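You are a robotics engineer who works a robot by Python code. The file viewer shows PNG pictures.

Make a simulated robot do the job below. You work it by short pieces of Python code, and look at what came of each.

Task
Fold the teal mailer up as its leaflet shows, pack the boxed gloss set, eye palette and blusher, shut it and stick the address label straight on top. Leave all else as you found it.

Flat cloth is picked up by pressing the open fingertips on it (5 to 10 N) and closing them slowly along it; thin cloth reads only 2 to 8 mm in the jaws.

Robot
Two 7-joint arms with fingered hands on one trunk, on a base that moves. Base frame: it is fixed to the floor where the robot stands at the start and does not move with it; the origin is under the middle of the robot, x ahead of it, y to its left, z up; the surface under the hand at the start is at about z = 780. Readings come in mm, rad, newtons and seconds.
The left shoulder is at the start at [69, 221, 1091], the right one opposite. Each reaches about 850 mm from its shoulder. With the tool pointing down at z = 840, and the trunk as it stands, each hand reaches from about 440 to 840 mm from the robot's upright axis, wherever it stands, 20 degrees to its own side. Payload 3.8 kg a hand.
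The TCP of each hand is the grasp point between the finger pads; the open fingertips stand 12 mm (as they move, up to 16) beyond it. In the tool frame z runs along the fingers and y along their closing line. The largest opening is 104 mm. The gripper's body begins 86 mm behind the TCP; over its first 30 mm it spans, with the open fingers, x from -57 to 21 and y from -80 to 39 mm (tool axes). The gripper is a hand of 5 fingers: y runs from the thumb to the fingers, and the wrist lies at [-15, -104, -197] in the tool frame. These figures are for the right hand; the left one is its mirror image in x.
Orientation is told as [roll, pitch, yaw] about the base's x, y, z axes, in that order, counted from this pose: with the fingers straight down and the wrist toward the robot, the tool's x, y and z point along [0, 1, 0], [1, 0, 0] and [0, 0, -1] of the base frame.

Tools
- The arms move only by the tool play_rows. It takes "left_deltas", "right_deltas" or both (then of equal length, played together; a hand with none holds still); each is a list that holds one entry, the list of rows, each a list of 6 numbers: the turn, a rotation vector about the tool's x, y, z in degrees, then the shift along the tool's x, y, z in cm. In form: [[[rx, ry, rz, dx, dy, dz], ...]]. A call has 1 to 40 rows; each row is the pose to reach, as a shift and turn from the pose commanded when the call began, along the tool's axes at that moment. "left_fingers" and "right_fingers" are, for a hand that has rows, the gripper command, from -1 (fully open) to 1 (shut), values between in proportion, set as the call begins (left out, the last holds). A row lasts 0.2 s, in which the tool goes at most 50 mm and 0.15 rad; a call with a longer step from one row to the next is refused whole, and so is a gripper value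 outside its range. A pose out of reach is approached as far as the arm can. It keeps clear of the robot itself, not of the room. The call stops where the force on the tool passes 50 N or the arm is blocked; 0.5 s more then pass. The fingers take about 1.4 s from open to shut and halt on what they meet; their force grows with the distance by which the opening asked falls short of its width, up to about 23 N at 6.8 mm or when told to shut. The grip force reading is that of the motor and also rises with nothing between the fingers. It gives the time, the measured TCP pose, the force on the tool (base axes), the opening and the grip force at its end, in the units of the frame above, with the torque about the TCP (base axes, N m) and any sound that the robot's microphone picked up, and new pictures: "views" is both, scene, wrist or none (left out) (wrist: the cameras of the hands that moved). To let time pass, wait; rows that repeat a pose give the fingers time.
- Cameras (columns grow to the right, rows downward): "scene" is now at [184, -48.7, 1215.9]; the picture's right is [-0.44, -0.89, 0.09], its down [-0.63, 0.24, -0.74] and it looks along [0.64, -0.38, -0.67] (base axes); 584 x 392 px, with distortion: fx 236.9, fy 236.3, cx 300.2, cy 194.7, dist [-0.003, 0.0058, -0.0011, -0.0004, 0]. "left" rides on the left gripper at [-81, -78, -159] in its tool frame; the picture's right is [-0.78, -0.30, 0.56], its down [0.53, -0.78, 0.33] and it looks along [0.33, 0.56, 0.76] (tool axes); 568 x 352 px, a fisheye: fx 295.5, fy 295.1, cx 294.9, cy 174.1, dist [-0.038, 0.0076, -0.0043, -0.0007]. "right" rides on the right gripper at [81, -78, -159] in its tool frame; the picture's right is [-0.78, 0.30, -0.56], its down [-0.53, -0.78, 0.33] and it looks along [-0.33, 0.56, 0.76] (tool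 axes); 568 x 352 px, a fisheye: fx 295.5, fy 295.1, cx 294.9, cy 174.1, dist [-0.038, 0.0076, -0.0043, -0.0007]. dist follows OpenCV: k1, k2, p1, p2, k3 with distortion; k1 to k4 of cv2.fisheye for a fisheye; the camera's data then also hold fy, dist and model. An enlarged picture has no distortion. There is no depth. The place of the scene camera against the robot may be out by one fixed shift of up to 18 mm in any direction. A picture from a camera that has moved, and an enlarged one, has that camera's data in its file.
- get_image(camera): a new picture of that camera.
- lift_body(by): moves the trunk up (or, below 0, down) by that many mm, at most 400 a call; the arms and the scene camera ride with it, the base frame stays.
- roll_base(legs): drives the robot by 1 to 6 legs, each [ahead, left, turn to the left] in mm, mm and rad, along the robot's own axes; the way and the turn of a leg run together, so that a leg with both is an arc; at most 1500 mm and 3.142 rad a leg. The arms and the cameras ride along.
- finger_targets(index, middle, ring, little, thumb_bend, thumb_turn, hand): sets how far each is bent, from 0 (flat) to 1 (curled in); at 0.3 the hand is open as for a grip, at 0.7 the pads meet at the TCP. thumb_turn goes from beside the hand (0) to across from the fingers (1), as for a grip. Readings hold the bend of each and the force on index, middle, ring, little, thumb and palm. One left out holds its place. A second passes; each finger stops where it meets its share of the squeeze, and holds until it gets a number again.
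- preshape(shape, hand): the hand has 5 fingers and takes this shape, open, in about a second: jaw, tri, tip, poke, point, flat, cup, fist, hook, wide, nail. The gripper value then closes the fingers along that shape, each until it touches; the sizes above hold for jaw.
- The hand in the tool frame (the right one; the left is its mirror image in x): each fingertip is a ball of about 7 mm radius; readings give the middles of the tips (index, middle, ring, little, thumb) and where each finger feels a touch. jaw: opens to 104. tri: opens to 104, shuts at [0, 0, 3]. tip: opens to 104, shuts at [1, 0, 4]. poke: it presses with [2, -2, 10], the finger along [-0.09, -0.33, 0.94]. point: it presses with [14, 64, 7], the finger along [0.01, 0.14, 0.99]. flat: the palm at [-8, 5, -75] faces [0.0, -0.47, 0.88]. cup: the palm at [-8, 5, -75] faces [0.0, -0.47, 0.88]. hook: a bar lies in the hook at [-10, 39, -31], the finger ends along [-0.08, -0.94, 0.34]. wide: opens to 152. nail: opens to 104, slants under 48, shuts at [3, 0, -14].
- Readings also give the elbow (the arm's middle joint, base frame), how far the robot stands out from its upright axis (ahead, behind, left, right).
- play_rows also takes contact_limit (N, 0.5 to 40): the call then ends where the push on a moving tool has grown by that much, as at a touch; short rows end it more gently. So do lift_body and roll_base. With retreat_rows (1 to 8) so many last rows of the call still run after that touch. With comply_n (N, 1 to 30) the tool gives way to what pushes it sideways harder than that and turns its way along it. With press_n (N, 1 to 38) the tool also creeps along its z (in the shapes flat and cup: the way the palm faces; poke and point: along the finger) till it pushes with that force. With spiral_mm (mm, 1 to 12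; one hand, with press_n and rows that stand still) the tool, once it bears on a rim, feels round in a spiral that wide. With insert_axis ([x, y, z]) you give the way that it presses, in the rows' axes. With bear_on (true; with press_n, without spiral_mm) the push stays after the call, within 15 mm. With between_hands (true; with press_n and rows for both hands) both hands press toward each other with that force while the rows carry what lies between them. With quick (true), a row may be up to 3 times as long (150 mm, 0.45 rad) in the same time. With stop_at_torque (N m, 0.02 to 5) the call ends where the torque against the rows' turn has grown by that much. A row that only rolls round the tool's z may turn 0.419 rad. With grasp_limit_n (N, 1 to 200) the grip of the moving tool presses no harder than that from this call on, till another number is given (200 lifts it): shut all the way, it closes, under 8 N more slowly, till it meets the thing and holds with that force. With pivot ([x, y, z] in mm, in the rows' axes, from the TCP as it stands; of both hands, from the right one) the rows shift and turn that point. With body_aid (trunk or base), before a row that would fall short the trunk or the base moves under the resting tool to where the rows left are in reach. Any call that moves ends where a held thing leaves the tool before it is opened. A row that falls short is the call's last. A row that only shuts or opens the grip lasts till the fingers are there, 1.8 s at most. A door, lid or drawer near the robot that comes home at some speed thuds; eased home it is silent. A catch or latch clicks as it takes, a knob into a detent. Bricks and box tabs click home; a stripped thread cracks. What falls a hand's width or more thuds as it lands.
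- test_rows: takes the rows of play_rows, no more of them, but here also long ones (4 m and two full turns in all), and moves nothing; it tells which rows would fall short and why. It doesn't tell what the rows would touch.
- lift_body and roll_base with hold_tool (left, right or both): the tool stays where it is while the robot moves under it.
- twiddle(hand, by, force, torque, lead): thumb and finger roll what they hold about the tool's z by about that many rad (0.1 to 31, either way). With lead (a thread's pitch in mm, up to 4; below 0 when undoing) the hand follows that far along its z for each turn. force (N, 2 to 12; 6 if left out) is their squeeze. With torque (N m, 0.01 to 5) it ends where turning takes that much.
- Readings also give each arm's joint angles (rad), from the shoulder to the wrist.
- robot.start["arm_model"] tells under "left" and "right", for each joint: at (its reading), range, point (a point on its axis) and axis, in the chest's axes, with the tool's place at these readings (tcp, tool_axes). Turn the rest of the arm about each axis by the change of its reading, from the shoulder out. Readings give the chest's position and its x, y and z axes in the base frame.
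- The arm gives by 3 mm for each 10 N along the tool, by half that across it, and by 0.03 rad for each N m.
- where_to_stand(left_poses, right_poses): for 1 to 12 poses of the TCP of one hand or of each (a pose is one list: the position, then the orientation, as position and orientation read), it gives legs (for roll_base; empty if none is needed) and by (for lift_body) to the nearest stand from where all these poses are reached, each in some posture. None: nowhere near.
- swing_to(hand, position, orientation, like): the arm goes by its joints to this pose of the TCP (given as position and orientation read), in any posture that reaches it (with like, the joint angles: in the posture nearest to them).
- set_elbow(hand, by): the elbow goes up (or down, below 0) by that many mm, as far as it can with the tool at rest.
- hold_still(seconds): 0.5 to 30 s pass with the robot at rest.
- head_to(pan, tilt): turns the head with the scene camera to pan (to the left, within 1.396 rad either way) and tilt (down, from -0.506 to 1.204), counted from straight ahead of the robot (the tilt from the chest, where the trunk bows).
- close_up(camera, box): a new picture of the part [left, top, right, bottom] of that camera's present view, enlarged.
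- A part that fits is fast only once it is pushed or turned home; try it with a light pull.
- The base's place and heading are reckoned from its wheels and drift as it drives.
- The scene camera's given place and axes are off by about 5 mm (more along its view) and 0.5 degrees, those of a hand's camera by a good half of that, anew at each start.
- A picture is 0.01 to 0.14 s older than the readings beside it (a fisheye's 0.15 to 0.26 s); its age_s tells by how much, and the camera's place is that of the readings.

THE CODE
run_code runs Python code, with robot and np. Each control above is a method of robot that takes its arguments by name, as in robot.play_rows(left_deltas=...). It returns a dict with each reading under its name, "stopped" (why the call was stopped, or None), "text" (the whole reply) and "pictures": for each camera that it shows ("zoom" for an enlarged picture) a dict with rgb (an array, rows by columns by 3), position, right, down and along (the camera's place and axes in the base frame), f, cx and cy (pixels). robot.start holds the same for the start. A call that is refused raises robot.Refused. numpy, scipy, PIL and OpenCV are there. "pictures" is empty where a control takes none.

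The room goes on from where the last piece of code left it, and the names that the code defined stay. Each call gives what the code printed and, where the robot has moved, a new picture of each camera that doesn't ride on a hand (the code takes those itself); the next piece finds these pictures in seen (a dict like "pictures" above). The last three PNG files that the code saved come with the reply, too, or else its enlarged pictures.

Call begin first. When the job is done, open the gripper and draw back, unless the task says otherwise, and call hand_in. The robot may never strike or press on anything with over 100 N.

Request:
begin()

```text
The code runs in /workdir/runs/start0.
clock: 0.0
left_position: [611.8, 24.9, 1073.9]
left_orientation: [0.001, 0.0, 0.0]
left_wrist_force: [0.2, 0.2, 0.1]
left_ft_torque: [0.01, 0.01, 0.0]
left_opening: 103.4
left_gripper_force: 0.1
left_shape: jaw
left_bend: [0.3, 0.3, 0.3, 0.3, 0.3, 0.97]
left_finger forces: [0.0, 0.1, 0.0, 0.1, 0.0, 0.0]
left_fingertips: [[-6.1, 57.2, 3.0], [10.6, 58.9, 4.3], [28.3, 59.8, -0.3], [42.9, 56.9, -18.6], [-0.5, -58.1, 1.8]]
left_joint angles: [1.47, -0.016, -0.518, 1.436, 0.305, -1.976, 0.567]
left_elbow: [358.8, 201.2, 1027.2]
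right_position: [377.1, -407.0, 1004.2]
right_orientation: [0.0, 0.001, -0.001]
right_wrist_force: [0.3, -0.7, 0.1]
right_ft_torque: [0.0, 0.0, 0.0]
right_opening: 103.6
right_gripper_force: 0.1
right_shape: jaw
right_bend: [0.3, 0.3, 0.3, 0.3, 0.3, 0.97]
right_finger forces: [0.0, 0.0, 0.1, 0.1, 0.1, 0.0]
right_fingertips: [[5.6, 58.4, 3.2], [-11.8, 59.2, 4.1], [-28.1, 59.4, 0.3], [-42.6, 56.7, -19.1], [0.4, -58.3, 1.7]]
right_joint angles: [1.042, 2.33, -0.726, 2.309, 1.969, -0.792, 0.213]
right_elbow: [-56.1, -445.9, 1232.0]
trunk travel left (down, up): [-175.0, 281.0]
robot x, y, heading: [-0.2, 1.9, -0.003]
stands out: [688.0, 316.0, 295.0, 516.0]
chest position: [30.4, 1.1, 1099.6]
chest axes: [[0.9785, 0.0, -0.2061], [0.0, 1.0, 0.0001], [0.2061, -0.0001, 0.9785]]
head pan, tilt: [-0.466, 0.55]
at 0 s; pictures: scene
```

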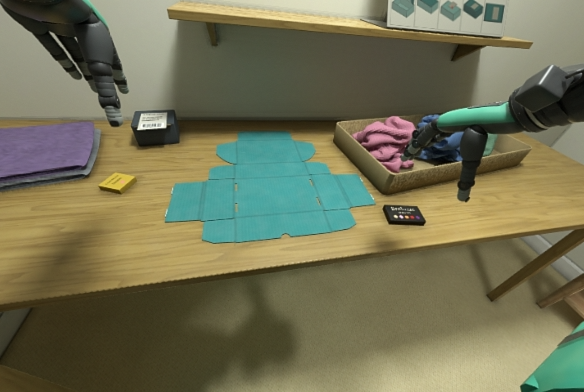

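```python
import numpy as np, json
from PIL import Image
print(robot.start.keys())
print(robot.start['arm_model'])
def save(p,name):
    Image.fromarray(np.asarray(p['rgb']).astype(np.uint8)).save(name)
r=robot.close_up(camera='scene',box=[150,110,400,260])
print(r['text']); save(r['pictures']['zoom'],'a.png')
print({k:v for k,v in r['pictures']['zoom'].items() if k!='rgb'}, r['pictures']['zoom']['rgb'].shape)
print({k:v for k,v in robot.start['pictures']['scene'].items() if k!='rgb'})
r=robot.close_up(camera='scene',box=[370,0,520,70]); save(r['pictures']['zoom'],'b.png')
```

```text
dict_keys(['stopped', 'text', 'clock', 'left_position', 'left_orientation', 'left_wrist_force', 'left_ft_torque', 'left_opening', 'left_gripper_force', 'left_shape', 'left_bend', 'left_finger forces', 'left_fingertips', 'left_joint angles', 'left_elbow', 'right_position', 'right_orientation', 'right_wrist_force', 'right_ft_torque', 'right_opening', 'right_gripper_force', 'right_shape', 'right_bend', 'right_finger forces', 'right_fingertips', 'right_joint angles', 'right_elbow', 'trunk travel left (down, up)', 'robot x, y, heading', 'stands out', 'chest position', 'chest axes', 'head pan, tilt', 'pictures', 'arm_model'])
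{'left': {'at': [1.47009, -0.01571, -0.51924, 1.43553, 0.30491, -1.97624, 0.56723], 'range': [[-1.15192, 2.96706], [-0.40143, 2.56563], [-2.56563, 2.56563], [0.03491, 2.51327], [-2.86234, 2.86234], [-2.00713, 2.00713], [-3.00197, 3.00197]], 'point': [[39.7, 152.2, 0.2], [39.7, 221.2, 0.2], [126.8, 219.8, -8.6], [332.5, 201.9, -3.5], [383.7, 151.6, 78.6], [431.1, 41.5, 266.7], [472.6, 41.5, 230.5]], 'axis': [[0.0, -1.0, 0.0001], [0.1002, 0.0001, 0.995], [-0.9948, 0.0158, 0.1002], [-0.0634, -0.8682, -0.4922], [-0.2126, 0.4936, -0.8433], [-0.3532, -0.8435, -0.4047], [-0.7534, 0.0, 0.6576]], 'slides': [False, False, False, False, False, False, False], 'tcp': [574.0, 26.5, 95.2], 'tool_axes': [[-0.0001, 1.0, -0.0001], [0.9786, 0.0002, 0.2059], [0.2059, -0.0001, -0.9786]]}, 'right': {'at': [1.04126, 2.33071, -0.72571, 2.30959, 1.96891, -0.79308, 0.21258], 'range': [[-1.15192, 2.96706], [-0.40143, 2.56563], [-2.56563, 2.56563], [0.03491, 2.51327], [-2.86234, 2.86234], [-2.00713, 2.00713], [-3.00197, 3.00197]], 'point': [[39.7, -152.0, 0.2], [39.7, -221.0, 0.2], [-12.4, -284.5, 30.7], [-110.5, -446.2, 113.7], [-4.2, -455.4, 136.0], [215.9, -421.9, 150.2], [257.3, -421.9, 114.0]], 'axis': [[0.0, -1.0, 0.0001], [-0.5049, -0.0001, -0.8632], [-0.5946, -0.7249, 0.3479], [-0.1329, 0.5154, 0.8466], [0.9866, 0.1502, 0.0635], [0.1386, -0.9775, 0.1589], [0.7535, 0.0, -0.6575]], 'slides': [False, False, False, False, False, False, False], 'tcp': [358.7, -406.9, -21.3], 'tool_axes': [[0.0, 1.0, 0.0], [0.9785, 0.0, 0.2061], [0.2061, 0.0, -0.9785]]}}
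2.34 times; it has an f, cx and cy of its own
{'position': array([ 184. ,  -48.7, 1215.9]), 'right': array([-0.4401, -0.8932,  0.0926]), 'down': array([-0.6327,  0.2352, -0.7379]), 'along': array([ 0.6372, -0.3833, -0.6686]), 'f': 553.2, 'cx': 350.5, 'cy': 218.0, 'age_s': 0.049} (391, 584, 3)
{'position': array([ 184. ,  -48.7, 1215.9]), 'right': array([-0.4401, -0.8932,  0.0926]), 'down': array([-0.6327,  0.2352, -0.7379]), 'along': array([ 0.6372, -0.3833, -0.6686]), 'f': 236.9, 'cx': 300.2, 'cy': 194.7, 'fy': 236.3, 'dist': array([-0.003 ,  0.0058, -0.0011, -0.0004,  0.    ]), 'model': 'radial', 'age_s': 0.049}
at 0 s; pictures: a.png, b.png
```

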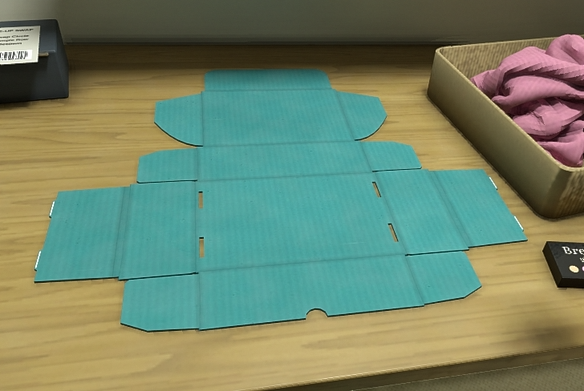

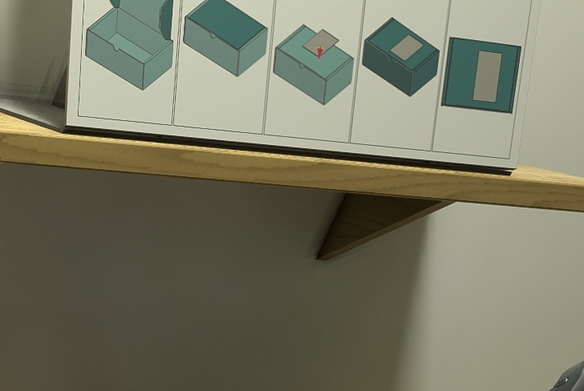

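```python
r=robot.head_to(pan=-0.7,tilt=0.0)
print(r['text']); save(r['pictures']['scene'],'a.png')
```

```text
clock: 1.4
left_position: [611.7, 24.9, 1073.9]
left_orientation: [0.001, 0.0, 0.0]
left_wrist_force: [0.3, 0.4, 0.9]
left_ft_torque: [0.0, 0.04, -0.04]
left_opening: 103.4
left_gripper_force: 0.0
left_shape: jaw
left_bend: [0.3, 0.3, 0.3, 0.3, 0.3, 0.97]
left_finger forces: [0.1, 0.0, 0.1, 0.1, 0.0, 0.1]
left_fingertips: [[-6.1, 57.2, 3.0], [10.6, 58.9, 4.3], [28.3, 59.8, -0.3], [42.9, 56.9, -18.6], [-0.5, -58.1, 1.8]]
left_joint angles: [1.47, -0.016, -0.518, 1.436, 0.305, -1.976, 0.567]
left_elbow: [358.8, 201.2, 1027.2]
right_position: [377.0, -407.0, 1004.2]
right_orientation: [0.0, 0.001, -0.001]
right_wrist_force: [-0.1, 1.1, -0.2]
right_ft_torque: [0.01, 0.01, 0.02]
right_opening: 103.6
right_gripper_force: 0.0
right_shape: jaw
right_bend: [0.3, 0.3, 0.3, 0.3, 0.3, 0.97]
right_finger forces: [0.1, 0.0, 0.1, 0.1, 0.0, 0.0]
right_fingertips: [[5.6, 58.4, 3.2], [-11.8, 59.2, 4.1], [-28.1, 59.4, 0.3], [-42.6, 56.7, -19.1], [0.4, -58.3, 1.7]]
right_joint angles: [1.042, 2.33, -0.726, 2.309, 1.969, -0.792, 0.213]
right_elbow: [-56.1, -445.9, 1232.0]
trunk travel left (down, up): [-175.0, 281.0]
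robot x, y, heading: [-0.2, 1.9, -0.003]
stands out: [688.0, 316.0, 295.0, 516.0]
chest position: [30.4, 1.1, 1099.6]
chest axes: [[0.9785, 0.0, -0.2061], [0.0, 1.0, 0.0001], [0.2061, -0.0001, 0.9785]]
head pan, tilt: [-0.702, -0.002]
at 1 s; pictures: scene, a.png
```

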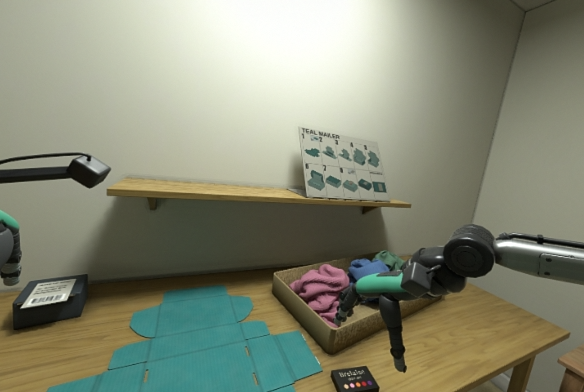

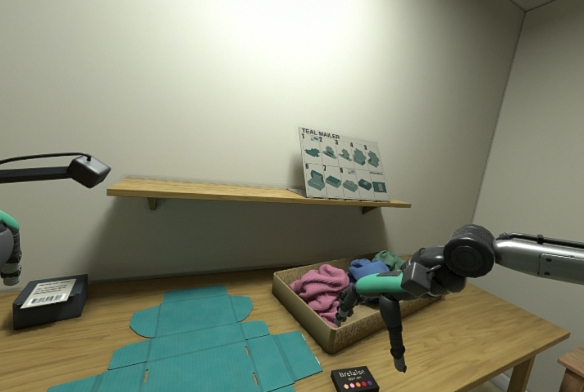

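```python
def zoom(cam,box,name,scale=1):
    r=robot.close_up(camera=cam,box=box); p=r['pictures']['zoom']
    im=Image.fromarray(np.asarray(p['rgb']).astype(np.uint8))
    if scale!=1: im=im.resize((int(im.width*scale),int(im.height*scale)),Image.LANCZOS)
    im.save(name); return p
p=zoom('scene',[290,122,400,202],'a.png',2)
p=zoom('scene',[295,125,355,170],'b.png',2)
p=zoom('scene',[330,130,390,175],'c.png',2)
```

```text
at 1 s; pictures: a.png, b.png, c.png
```

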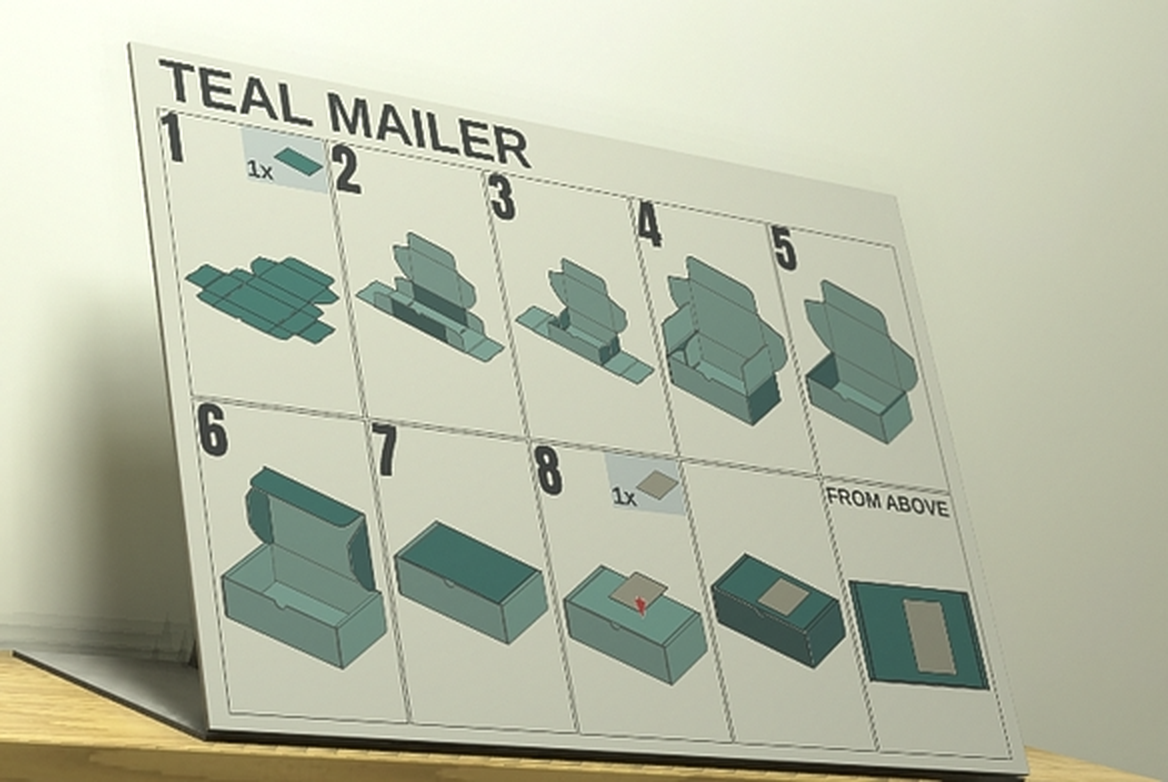

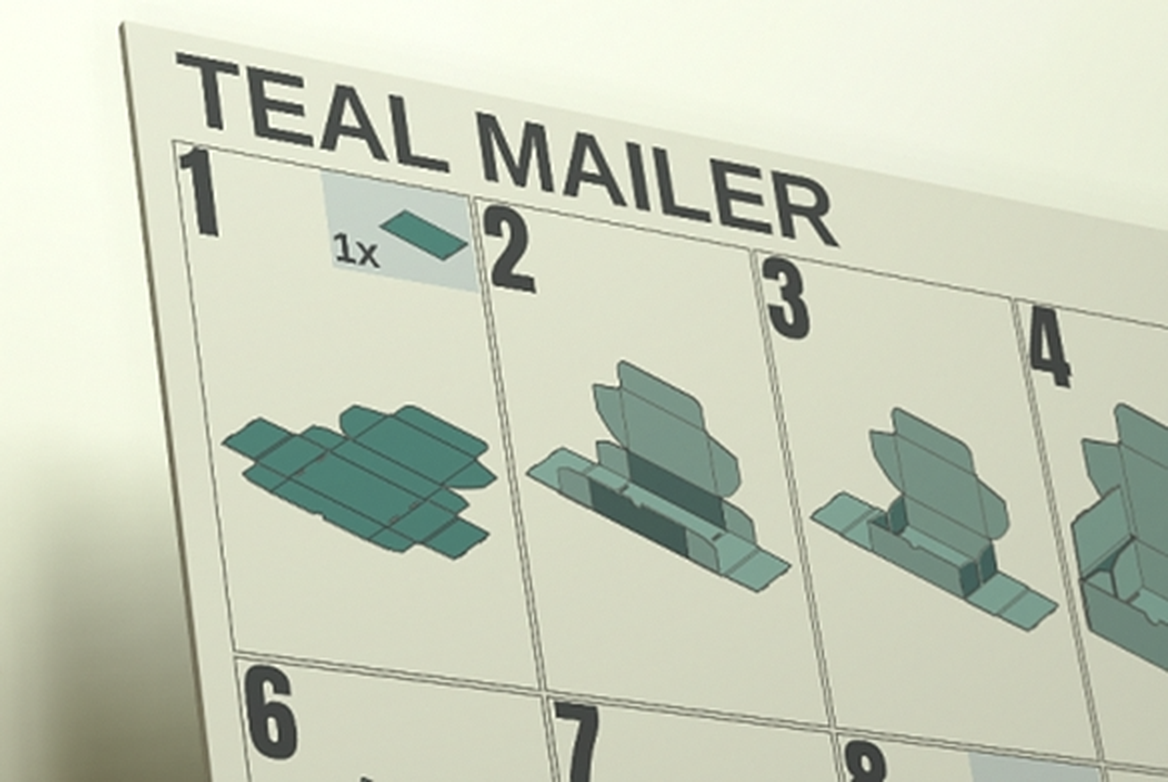

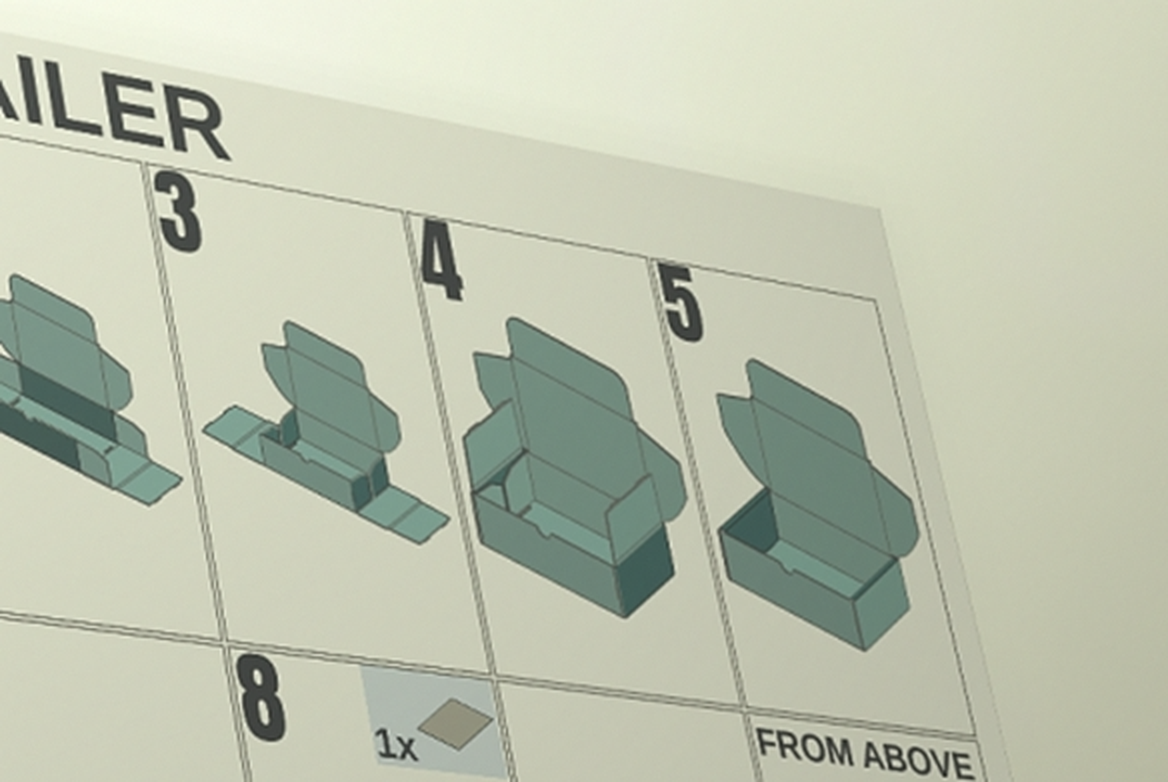

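```python
p=zoom('scene',[305,160,355,197],'a.png',2)
p=zoom('scene',[340,163,392,200],'b.png',2)
r=robot.head_to(pan=0.3,tilt=0.6)
save(r['pictures']['scene'],'c.png')
```

```text
at 3 s; pictures: scene, a.png, b.png, c.png
```

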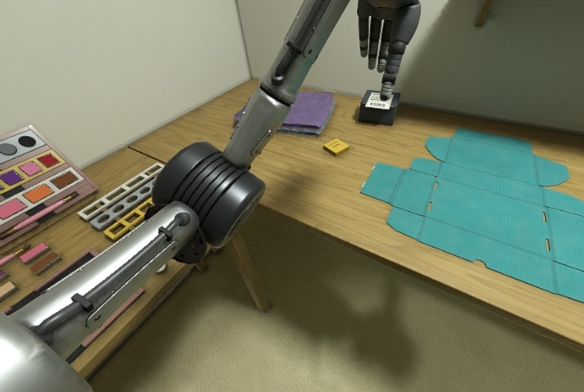

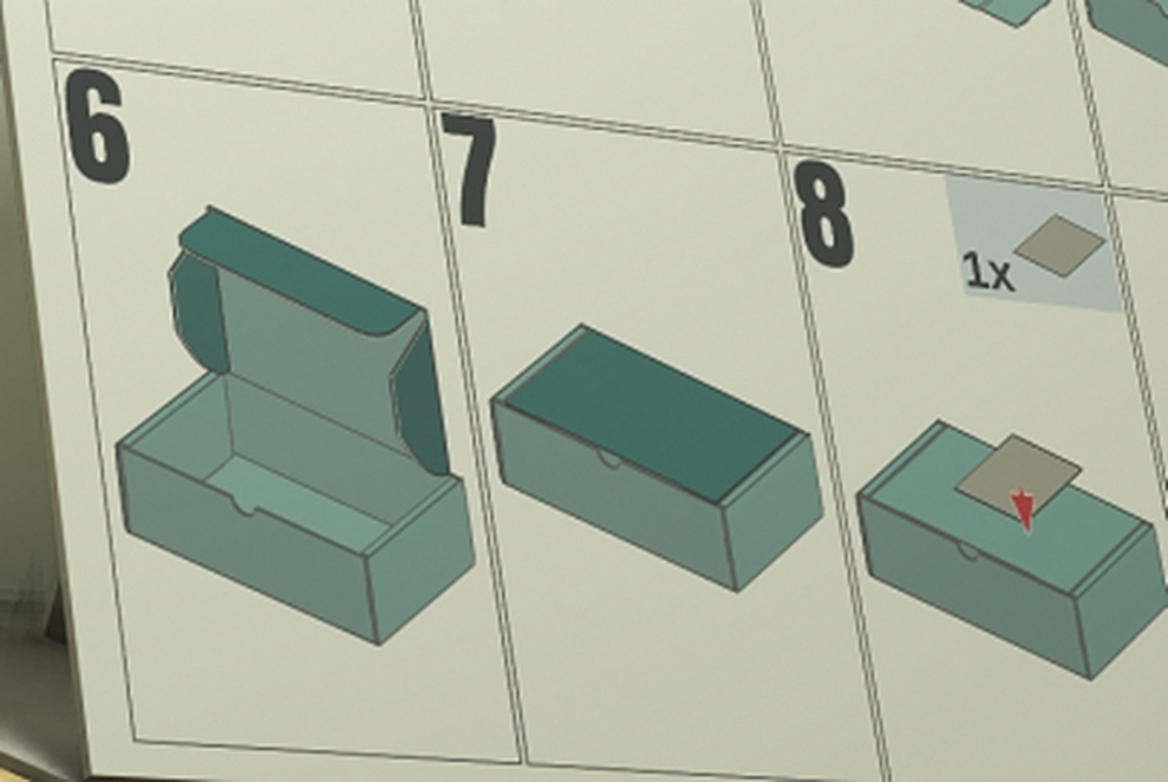

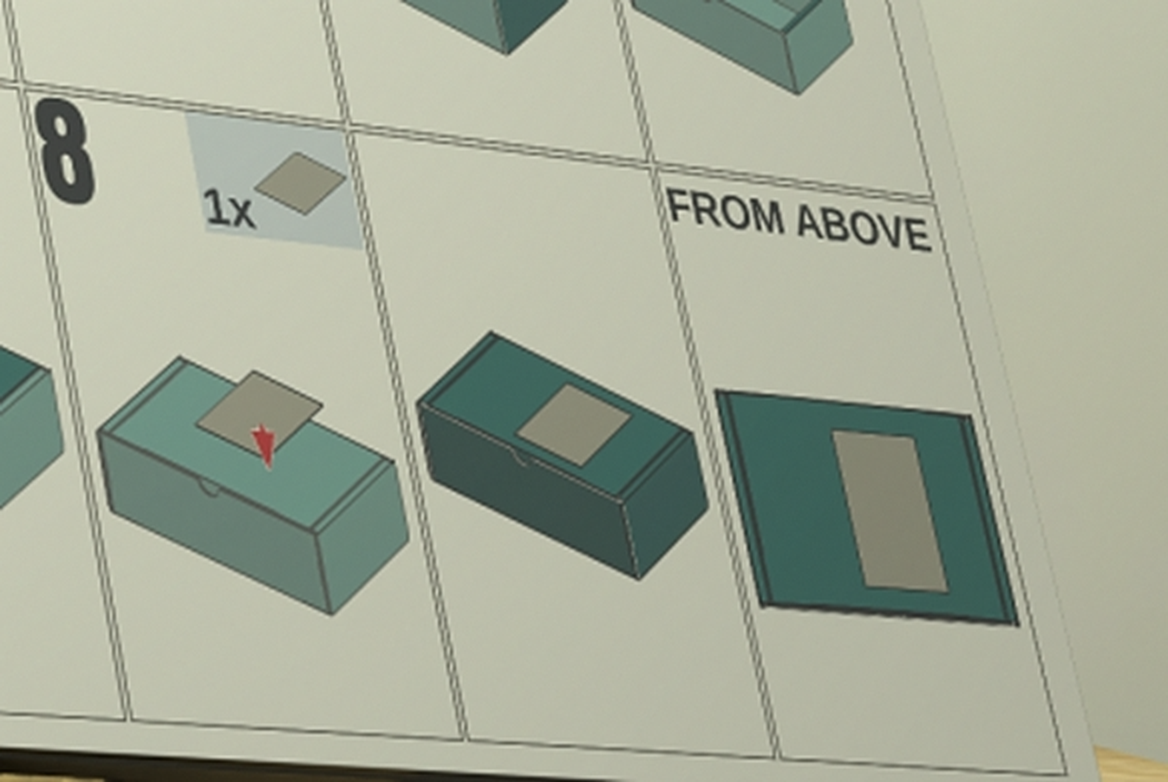

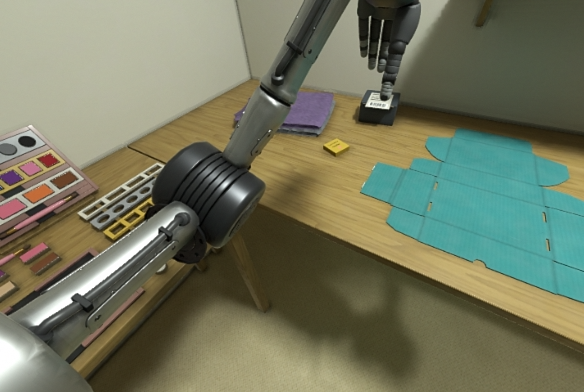

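```python
p=zoom('scene',[310,70,420,170],'a.png',2)
r=robot.get_image(camera='left'); save(r['pictures']['left'],'b.png')
r=robot.get_image(camera='right'); save(r['pictures']['right'],'c.png')
r=robot.head_to(pan=1.1,tilt=0.6)
```

```text
at 5 s; pictures: scene, a.png, b.png, c.png
```

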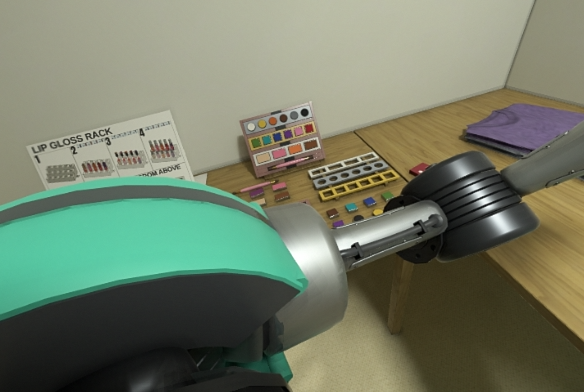

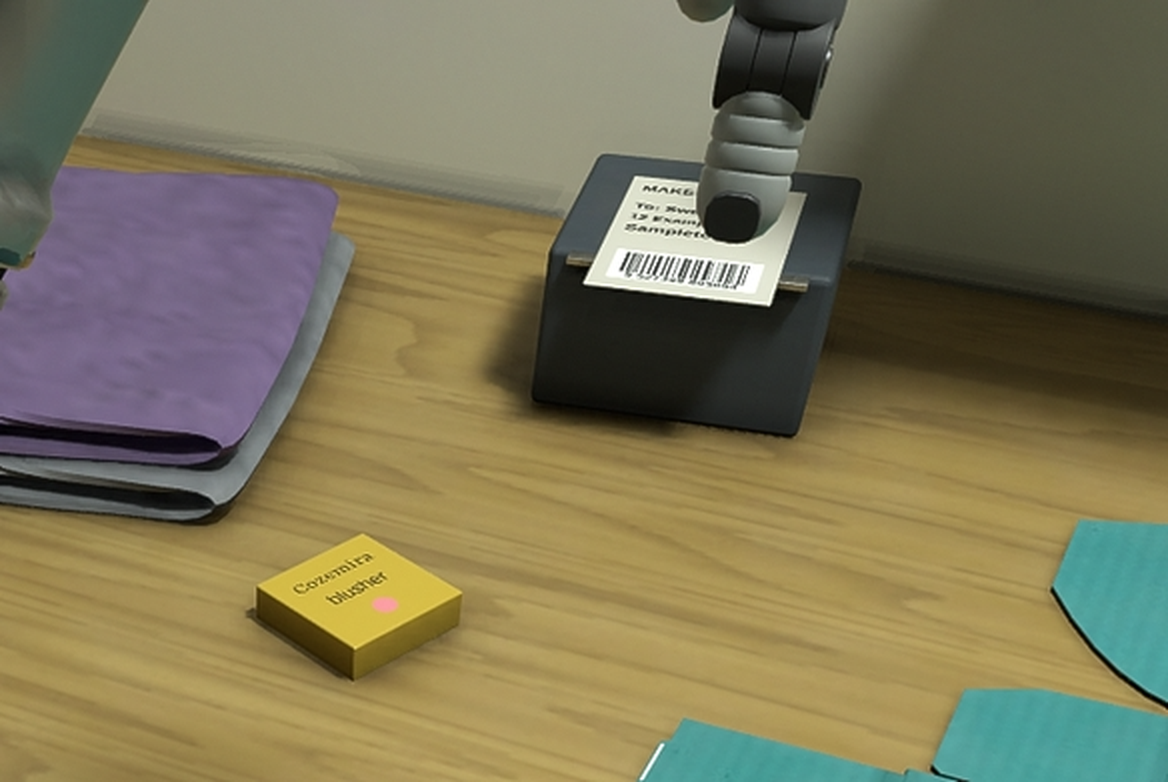

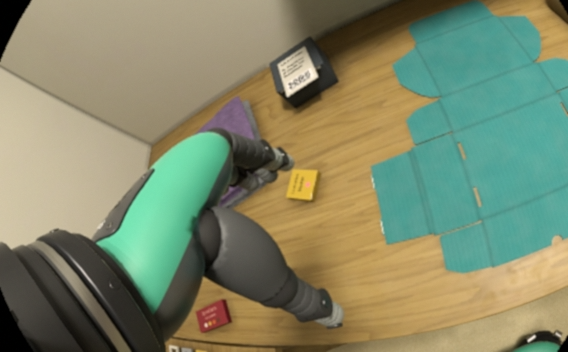

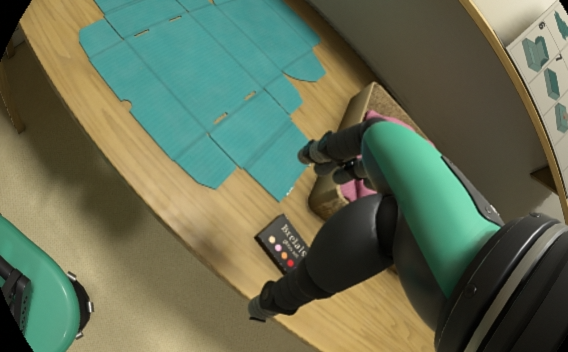

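```python
p=zoom('left',[180,285,250,345],'a.png',1.5)
p=zoom('right',[240,200,330,285],'b.png',1.5)
r=robot.head_to(pan=-1.2,tilt=0.6)
```

```text
at 7 s; pictures: scene, a.png, b.png
```

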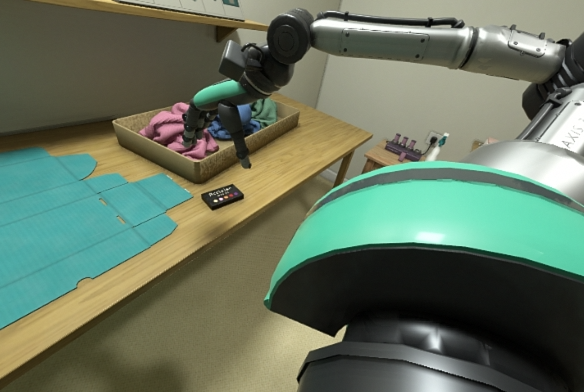

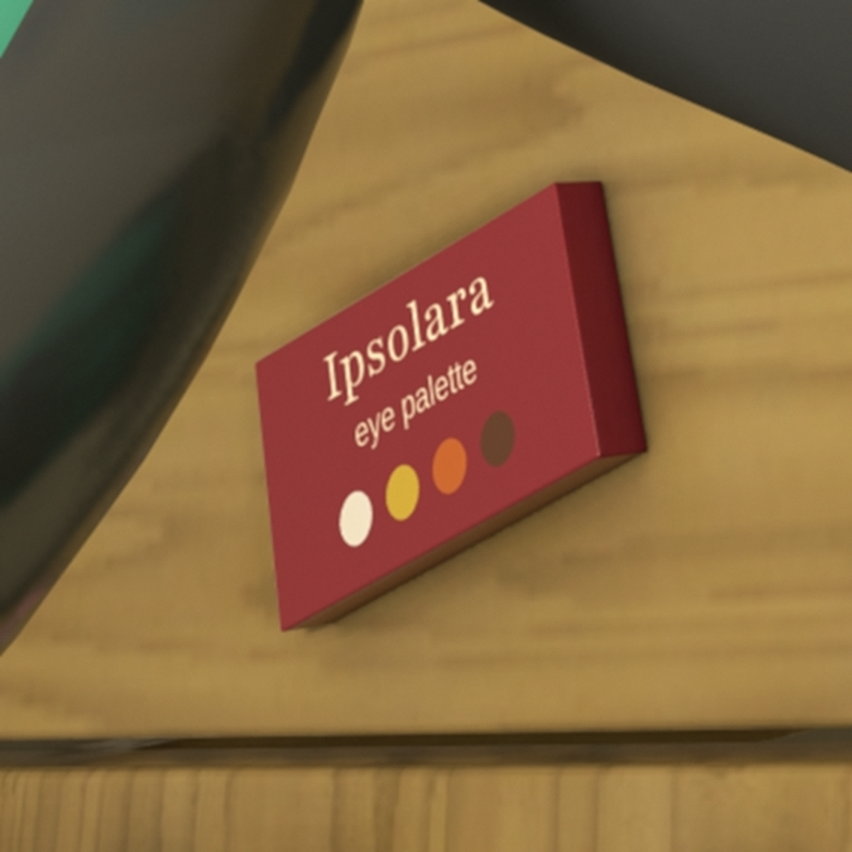

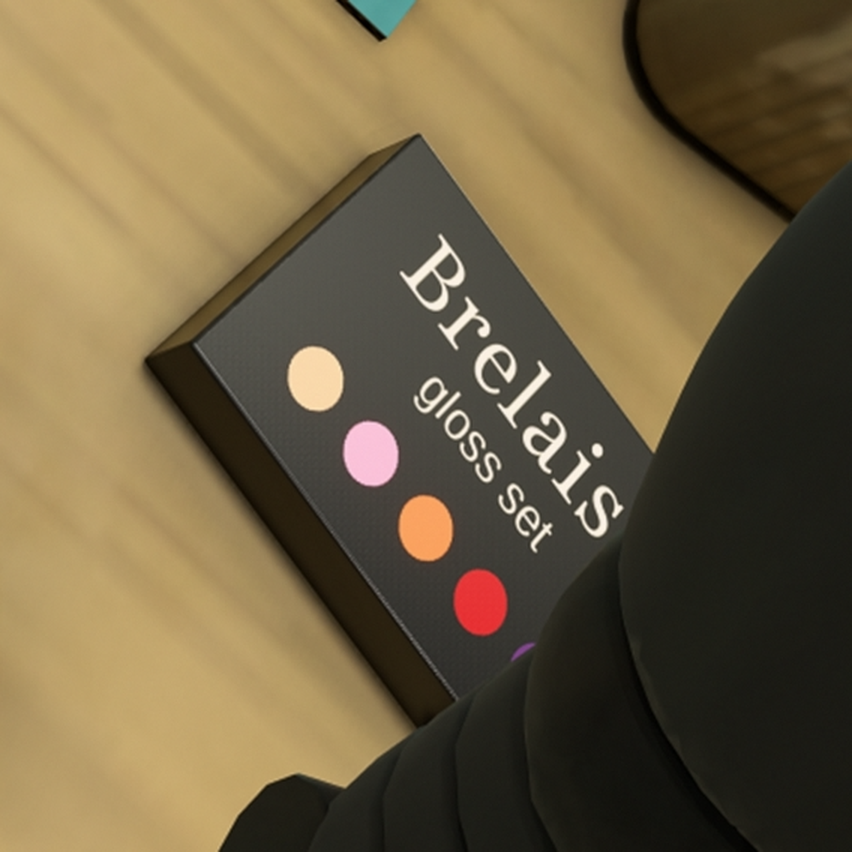

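```python
import cv2
from scipy.spatial.transform import Rotation as Rot
from PIL import ImageDraw
def proj(p,P):
    P=np.asarray(P,float); sh=P.shape[:-1]; P=P.reshape(-1,3)-p['position']
    x=P@p['right']; y=P@p['down']; z=P@p['along']
    f=p['f']; fy=p.get('fy',f); m=p.get('model',None)
    if m is None:
        u=x/z; v=y/z
    elif m=='radial':
        k1,k2,p1,p2,k3=p['dist']; a=x/z; b=y/z; r2=a*a+b*b; s=1+k1*r2+k2*r2**2+k3*r2**3
        u=a*s+2*p1*a*b+p2*(r2+2*a*a); v=b*s+p1*(r2+2*b*b)+2*p2*a*b
    else:
        k=p['dist']; r=np.hypot(x,y)+1e-9; th=np.arctan2(r,z)
        td=th*(1+k[0]*th**2+k[1]*th**4+k[2]*th**6+k[3]*th**8); u=td*x/r; v=td*y/r
    U=f*u+p['cx']; V=fy*v+p['cy']
    if m is None or m=='radial':
        U=np.where(z>1,U,-1e4)
    return np.stack([U,V],-1).reshape(sh+(2,))
def ray(p,uv):
    f=p['f']; fy=p.get('fy',f); m=p.get('model',None)
    u=(uv[0]-p['cx'])/f; v=(uv[1]-p['cy'])/fy
    if m is None: d=np.array([u,v,1.])
    elif m=='radial':
        q=cv2.undistortPoints(np.array([[[u,v]]],float),np.eye(3),np.array(p['dist'],float))[0,0]; d=np.array([q[0],q[1],1.])
    else:
        k=p['dist']; td=np.hypot(u,v)+1e-12; th=td
        for i in range(20): th=td/(1+k[0]*th**2+k[1]*th**4+k[2]*th**6+k[3]*th**8)
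        d=np.array([np.sin(th)*u/td,np.sin(th)*v/td,np.cos(th)])
    w=d[0]*p['right']+d[1]*p['down']+d[2]*p['along']; return w/np.linalg.norm(w)
def onz(p,uv,z):
    d=ray(p,uv); return p['position']+d*(z-p['position'][2])/d[2]
def tri(obs):
    A=np.zeros((3,3)); b=np.zeros(3)
    for p,uv in obs:
        d=ray(p,uv); M=np.eye(3)-np.outer(d,d); A+=M; b+=M@p['position']
    X=np.linalg.solve(A,b)
    res=[np.linalg.norm(np.cross(ray(p,uv),X-p['position'])) for p,uv in obs]
    return X,res
def ortho(p,xr,yr,z,s=2.0,name=None,grid=50):
    # image up = +x, left = +y
    xs=np.arange(xr[1],xr[0],-1/s); ys=np.arange(yr[1],yr[0],-1/s)
    X,Y=np.meshgrid(xs,ys,indexing='ij'); P=np.stack([X,Y,np.full_like(X,z)],-1)
    uv=proj(p,P).astype(np.float32)
    im=cv2.remap(np.asarray(p['rgb']).astype(np.uint8),uv[...,0],uv[...,1],cv2.INTER_CUBIC)
    I=Image.fromarray(im); d=ImageDraw.Draw(I)
    if grid:
        for x in range(int(np.ceil(xr[0]/grid))*grid,int(xr[1]),grid):
            d.text((2,(xr[1]-x)*s-10),str(x),fill=(255,0,0))
            for y in range(int(np.ceil(yr[0]/grid))*grid,int(yr[1]),grid):
                a,b=(yr[1]-y)*s,(xr[1]-x)*s
                d.line([a-4,b,a+4,b],fill=(255,0,0)); d.line([a,b-4,a,b+4],fill=(255,0,0))
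        for y in range(int(np.ceil(yr[0]/grid))*grid,int(yr[1]),grid):
            d.text(((yr[1]-y)*s,2),str(y),fill=(255,0,0))
    if name: I.save(name)
    return I
r=robot.head_to(pan=-0.3,tilt=0.7)
S0=r['pictures']['scene']
ortho(S0,(250,950),(-700,500),780,1.0,'a.png',100)
L0=robot.get_image(camera='left')['pictures']['left']
R0=robot.get_image(camera='right')['pictures']['right']
ortho(L0,(250,950),(-500,700),780,1.0,'b.png',100)
ortho(R0,(250,950),(-700,500),780,1.0,'c.png',100)
print(L0['model'])
```

```text
fisheye
at 9 s; pictures: scene, a.png, b.png, c.png
```

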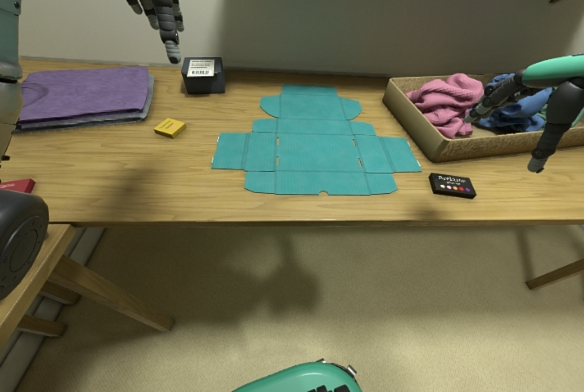

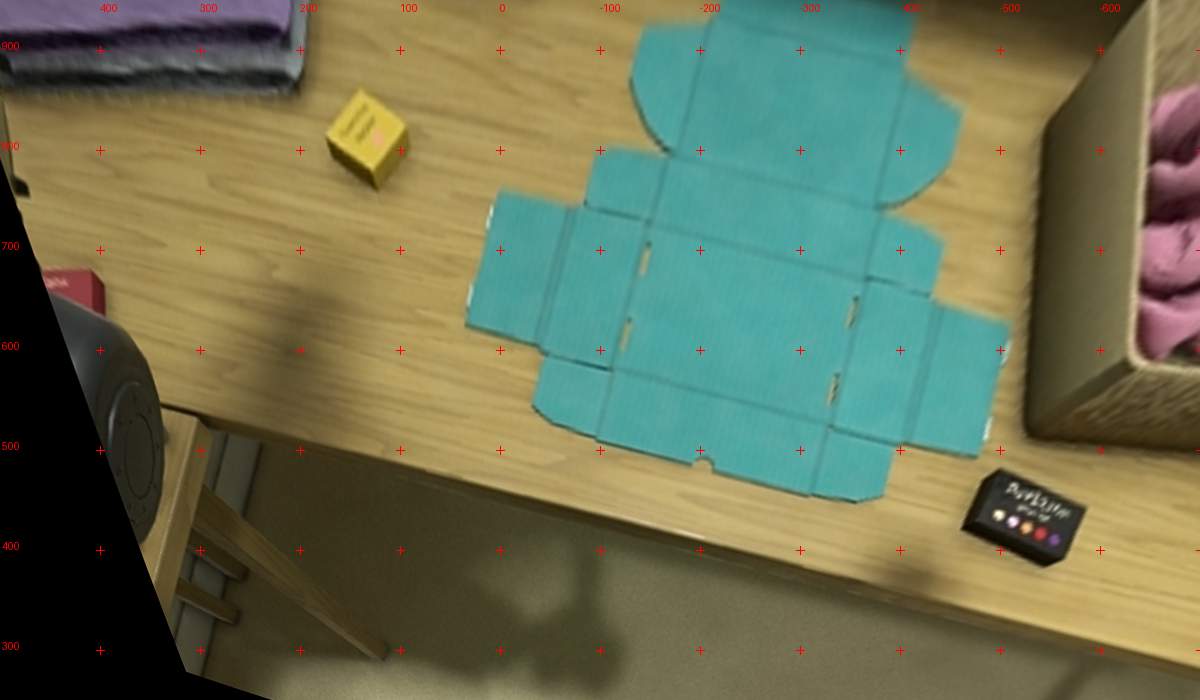

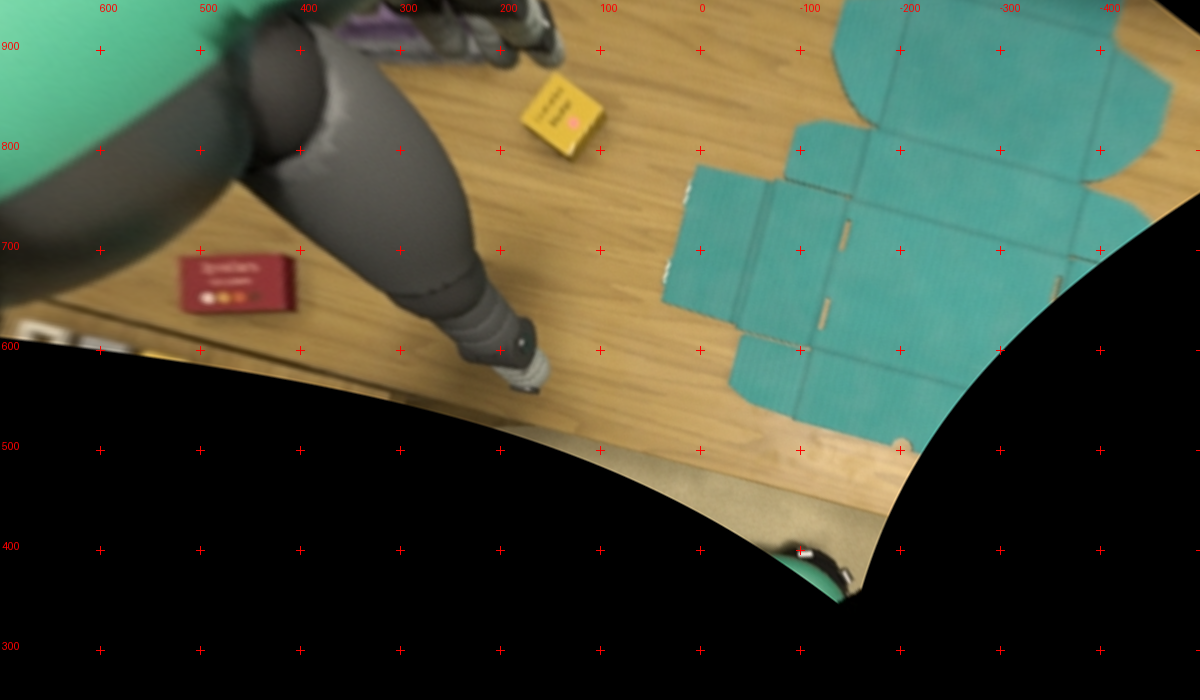

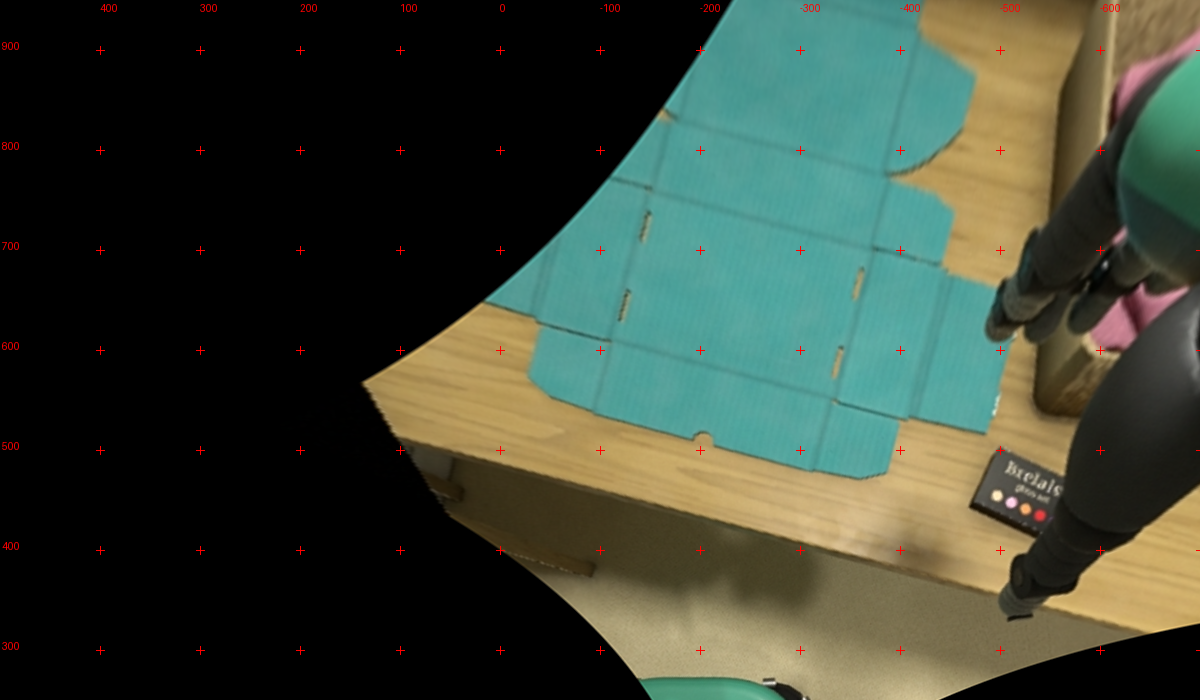

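```python
RREF=np.array([[0,1,0],[1,0,0],[0,0,-1.]]).T
def o2R(o): return Rot.from_euler('xyz',o).as_matrix()@RREF
def R2o(R): return Rot.from_matrix(R@RREF.T).as_euler('xyz')
ST={}
def upd(r):
    for k,v in r.items():
        if k not in('pictures',): ST[k]=v
    return r
def pose(h): return np.array(ST[h+'_position'],float), o2R(ST[h+'_orientation'])
def brief(r,hands=('left','right')):
    s='t=%.0f stop=%s'%(r['clock'],r['stopped'])
    for h in hands:
        s+='\n %s p=%s o=%s F=%s open=%s ff=%s'%(h,np.round(r[h+'_position'],1),np.round(np.degrees(r[h+'_orientation']),1),r[h+'_wrist_force'],r.get(h+'_opening'),r.get(h+'_finger forces'))
    known=('clock','left_','right_','trunk travel','robot x','stands out','chest','head pan')
    extra=[l for l in r['text'].split('\n') if not l.startswith(known)]
    if extra: s+='\n EXTRA: '+' | '.join(extra)
    print(s)
r=upd(robot.roll_base(legs=[[70,-100,-0.245]]))
print(r['text'])
r=upd(robot.head_to(pan=0,tilt=0.75))
```

```text
clock: 10.6
left_position: [656.6, -231.4, 1074.3]
left_orientation: [-0.002, 0.0, -0.247]
left_wrist_force: [-0.3, 0.8, 0.0]
left_ft_torque: [-0.02, -0.01, 0.0]
left_opening: 103.4
left_gripper_force: 0.1
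left_shape: jaw
left_bend: [0.3, 0.3, 0.3, 0.3, 0.3, 0.97]
left_finger forces: [0.0, 0.0, 0.1, 0.0, 0.1, 0.0]
left_fingertips: [[-6.1, 57.2, 3.0], [10.6, 58.9, 4.3], [28.3, 59.8, -0.3], [42.9, 56.9, -18.6], [-0.5, -58.1, 1.8]]
left_joint angles: [1.47, -0.016, -0.518, 1.435, 0.305, -1.977, 0.567]
left_elbow: [450.2, -0.1, 1028.0]
right_position: [320.9, -593.5, 1004.6]
right_orientation: [-0.002, 0.001, -0.251]
right_wrist_force: [0.3, -0.5, 0.8]
right_ft_torque: [-0.02, -0.02, 0.0]
right_opening: 103.6
right_gripper_force: 0.0
right_shape: jaw
right_bend: [0.3, 0.3, 0.3, 0.3, 0.3, 0.97]
right_finger forces: [0.0, 0.1, 0.0, 0.1, 0.0, 0.1]
right_fingertips: [[5.6, 58.4, 3.2], [-11.8, 59.2, 4.1], [-28.1, 59.4, 0.3], [-42.6, 56.7, -19.1], [0.4, -58.3, 1.7]]
right_joint angles: [1.04, 2.33, -0.726, 2.309, 1.969, -0.792, 0.213]
right_elbow: [-106.4, -527.4, 1234.4]
trunk travel left (down, up): [-175.0, 281.0]
robot x, y, heading: [59.3, -105.0, -0.251]
stands out: [687.0, 368.0, 359.0, 516.0]
chest position: [86.0, -114.5, 1099.7]
chest axes: [[0.9485, -0.241, -0.2057], [0.2461, 0.9692, -0.0007], [0.1995, -0.05, 0.9786]]
head pan, tilt: [-0.298, 0.702]
at 12 s; pictures: scene
```

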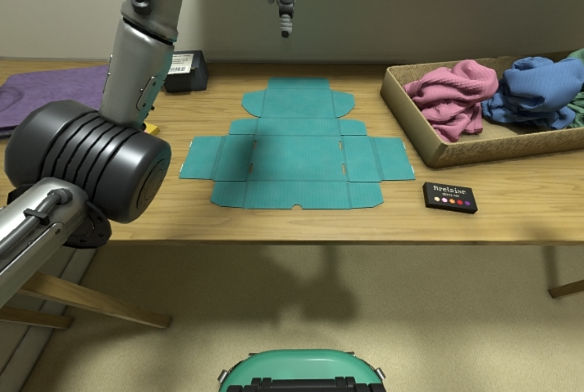

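```python
class WF: psi=-0.25; C=np.array([655.,-240.,0.])
def Rz(a): return Rot.from_euler('z',a).as_matrix()
def W2B(P): return (Rz(WF.psi)@np.asarray(P,float).T).T+WF.C
def B2W(P): return (Rz(-WF.psi)@(np.asarray(P,float)-WF.C).T).T
def ori(roll=0,pitch=0,yaw=0): return o2R(np.radians([roll,pitch,yaw]))   # in work frame
def wpose(h):
    p,R=pose(h); return B2W(p), Rz(-WF.psi)@R
def wpic(p):
    q=dict(p); q['position']=B2W(p['position'])
    for k in('right','down','along'): q[k]=Rz(-WF.psi)@p[k]
    return q
def wforce(h): return Rz(-WF.psi)@np.array(ST[h+'_wrist_force'])
def tips(h):
    p,R=wpose(h); return p+np.array(ST[h+'_fingertips'])@R.T
def brief(r=None,hands=('left','right')):
    if r is None: r=ST
    s='t=%.0f stop=%s'%(r['clock'],r['stopped'])
    for h in hands:
        p,R=wpose(h)
        s+='\n %s p=%s o=%s F=%s open=%s ff=%s elb=%s'%(h,np.round(p,1),np.round(np.degrees(R2o(R)),1),np.round(wforce(h),1),r.get(h+'_opening'),r.get(h+'_finger forces'),np.round(B2W(r[h+'_elbow'])))
    known=('clock','left_','right_','trunk travel','robot x','stands out','chest','head pan')
    extra=[l for l in r['text'].split('\n') if not l.startswith(known)]
    if extra: s+='\n EXTRA: '+' | '.join(extra)
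    print(s)
def swing(h,p,R,like=None):
    kw={} if like is None else {'like':list(map(float,like))}
    r=upd(robot.swing_to(hand=h,position=W2B(p).tolist(),orientation=R2o(Rz(WF.psi)@R).tolist(),**kw)); return r
def interp(p0,R0,p1,R1,n):
    rv=Rot.from_matrix(R0.T@R1).as_rotvec()
    return [(p0+(p1-p0)*k/n, R0@Rot.from_rotvec(rv*k/n).as_matrix()) for k in range(1,n+1)]
def nsteps(p0,R0,p1,R1,step,astep):
    return max(1,int(np.ceil(np.linalg.norm(p1-p0)/step-1e-6)),int(np.ceil(Rot.from_matrix(R0.T@R1).magnitude()/astep-1e-6)))
def torows(p0,R0,poses):
    return [list(map(float,np.r_[np.degrees(Rot.from_matrix(R0.T@R).as_rotvec()),R0.T@(p-p0)/10])) for p,R in poses]
CMD={}
def cur(h):
    # commanded pose if known and near the measured one, else the measured pose
    p,R=wpose(h)
    if h in CMD and np.linalg.norm(CMD[h][0]-p)<12 and Rot.from_matrix(CMD[h][1].T@R).magnitude()<0.1: return CMD[h]
    return p,R
def play(L=None,R=None,lf=None,rf=None,**kw):
    # L,R: lists of (p,R) rows in work frame
    n=len(L if L is not None else R); i=0; r=None
    while i<n:
        a={}
        for h,seq,f in(('left',L,lf),('right',R,rf)):
            if seq is None: continue
            p0,R0=cur(h); a[h+'_deltas']=[torows(p0,R0,seq[i:i+40])]
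            if f is not None and i==0: a[h+'_fingers']=float(f)
        r=upd(robot.play_rows(**a,**kw))
        for h,seq in(('left',L),('right',R)):
            if seq is None: continue
            if r['stopped'] or any(k in kw for k in('press_n','comply_n')) or 'short' in r['text']: CMD.pop(h,None)
            else: CMD[h]=seq[min(i+40,n)-1]
        if r['stopped']: break
        i+=40
    return r
def path(h,wps,step=25,astep=0.1):
    p0,R0=cur(h); out=[]
    for w in wps:
        if isinstance(w,tuple): p1,R1=np.array(w[0],float),w[1]
        else: p1,R1=np.array(w,float),R0
        out+=interp(p0,R0,p1,R1,nsteps(p0,R0,p1,R1,step,astep)); p0,R0=p1,R1
    return out
def go(h,*wps,step=25,astep=0.1,f=None,hold=0,quiet=False,**kw):
    seq=path(h,wps,step,astep); seq+= [seq[-1]]*hold
    r=play(L=seq,lf=f,**kw) if h=='left' else play(R=seq,rf=f,**kw)
    if not quiet or r['stopped']: brief(r,(h,))
    return r
def test(h,*wps):
    seq=path(h,wps,150,0.4); p0,R0=cur(h)
    r=robot.test_rows(**{h+'_deltas':[torows(p0,R0,seq)]}); print(r['text']); return r
def pic(cam,name=None):
    p=wpic(robot.get_image(camera=cam)['pictures'][cam])
    if name: save(p,name)
    return p
def zoom(cam,box,name=None,scale=1):
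    r=robot.close_up(camera=cam,box=[int(b) for b in box]); p=wpic(r['pictures']['zoom'])
    im=Image.fromarray(np.asarray(p['rgb']).astype(np.uint8))
    if scale!=1: im=im.resize((int(im.width*scale),int(im.height*scale)),Image.LANCZOS)
    if name: im.save(name)
    return p
brief()
print(B2W([59.3,-105,0]))
test('left',([-50,230,1020],ori()))
test('right',([-50,-230,1020],ori()))
```

```text
t=12 stop=None
 left p=[  -1.8    8.6 1072.9] o=[-0.1  0.   0.2] F=[-0.2  0.5  0.8] open=103.4 ff=[0.0, 0.1, 0.1, 0.0, 0.0, 0.0] elb=[-258.  182. 1028.]
 right p=[-236.  -425.6 1004.1] o=[0.  0.  0.1] F=[-0.3 -0.5  0. ] open=103.6 ff=[0.0, 0.0, 0.0, 0.0, 0.1, 0.0] elb=[-667. -464. 1230.]
[-610.58066411  -16.5753616     0.        ]
every row is in reach
left fingertips at the last pose, as now bent (base frame): [[719.0, -25.0, 1019.0], [724.0, -9.0, 1018.0], [729.0, 7.0, 1022.0], [730.0, 22.0, 1041.0], [607.0, 9.0, 1020.0]]
every row is in reach
right fingertips at the last pose, as now bent (base frame): [[608.0, -460.0, 1017.0], [605.0, -476.0, 1016.0], [601.0, -493.0, 1020.0], [595.0, -507.0, 1039.0], [493.0, -436.0, 1018.0]]
at 12 s; pictures: scene
```

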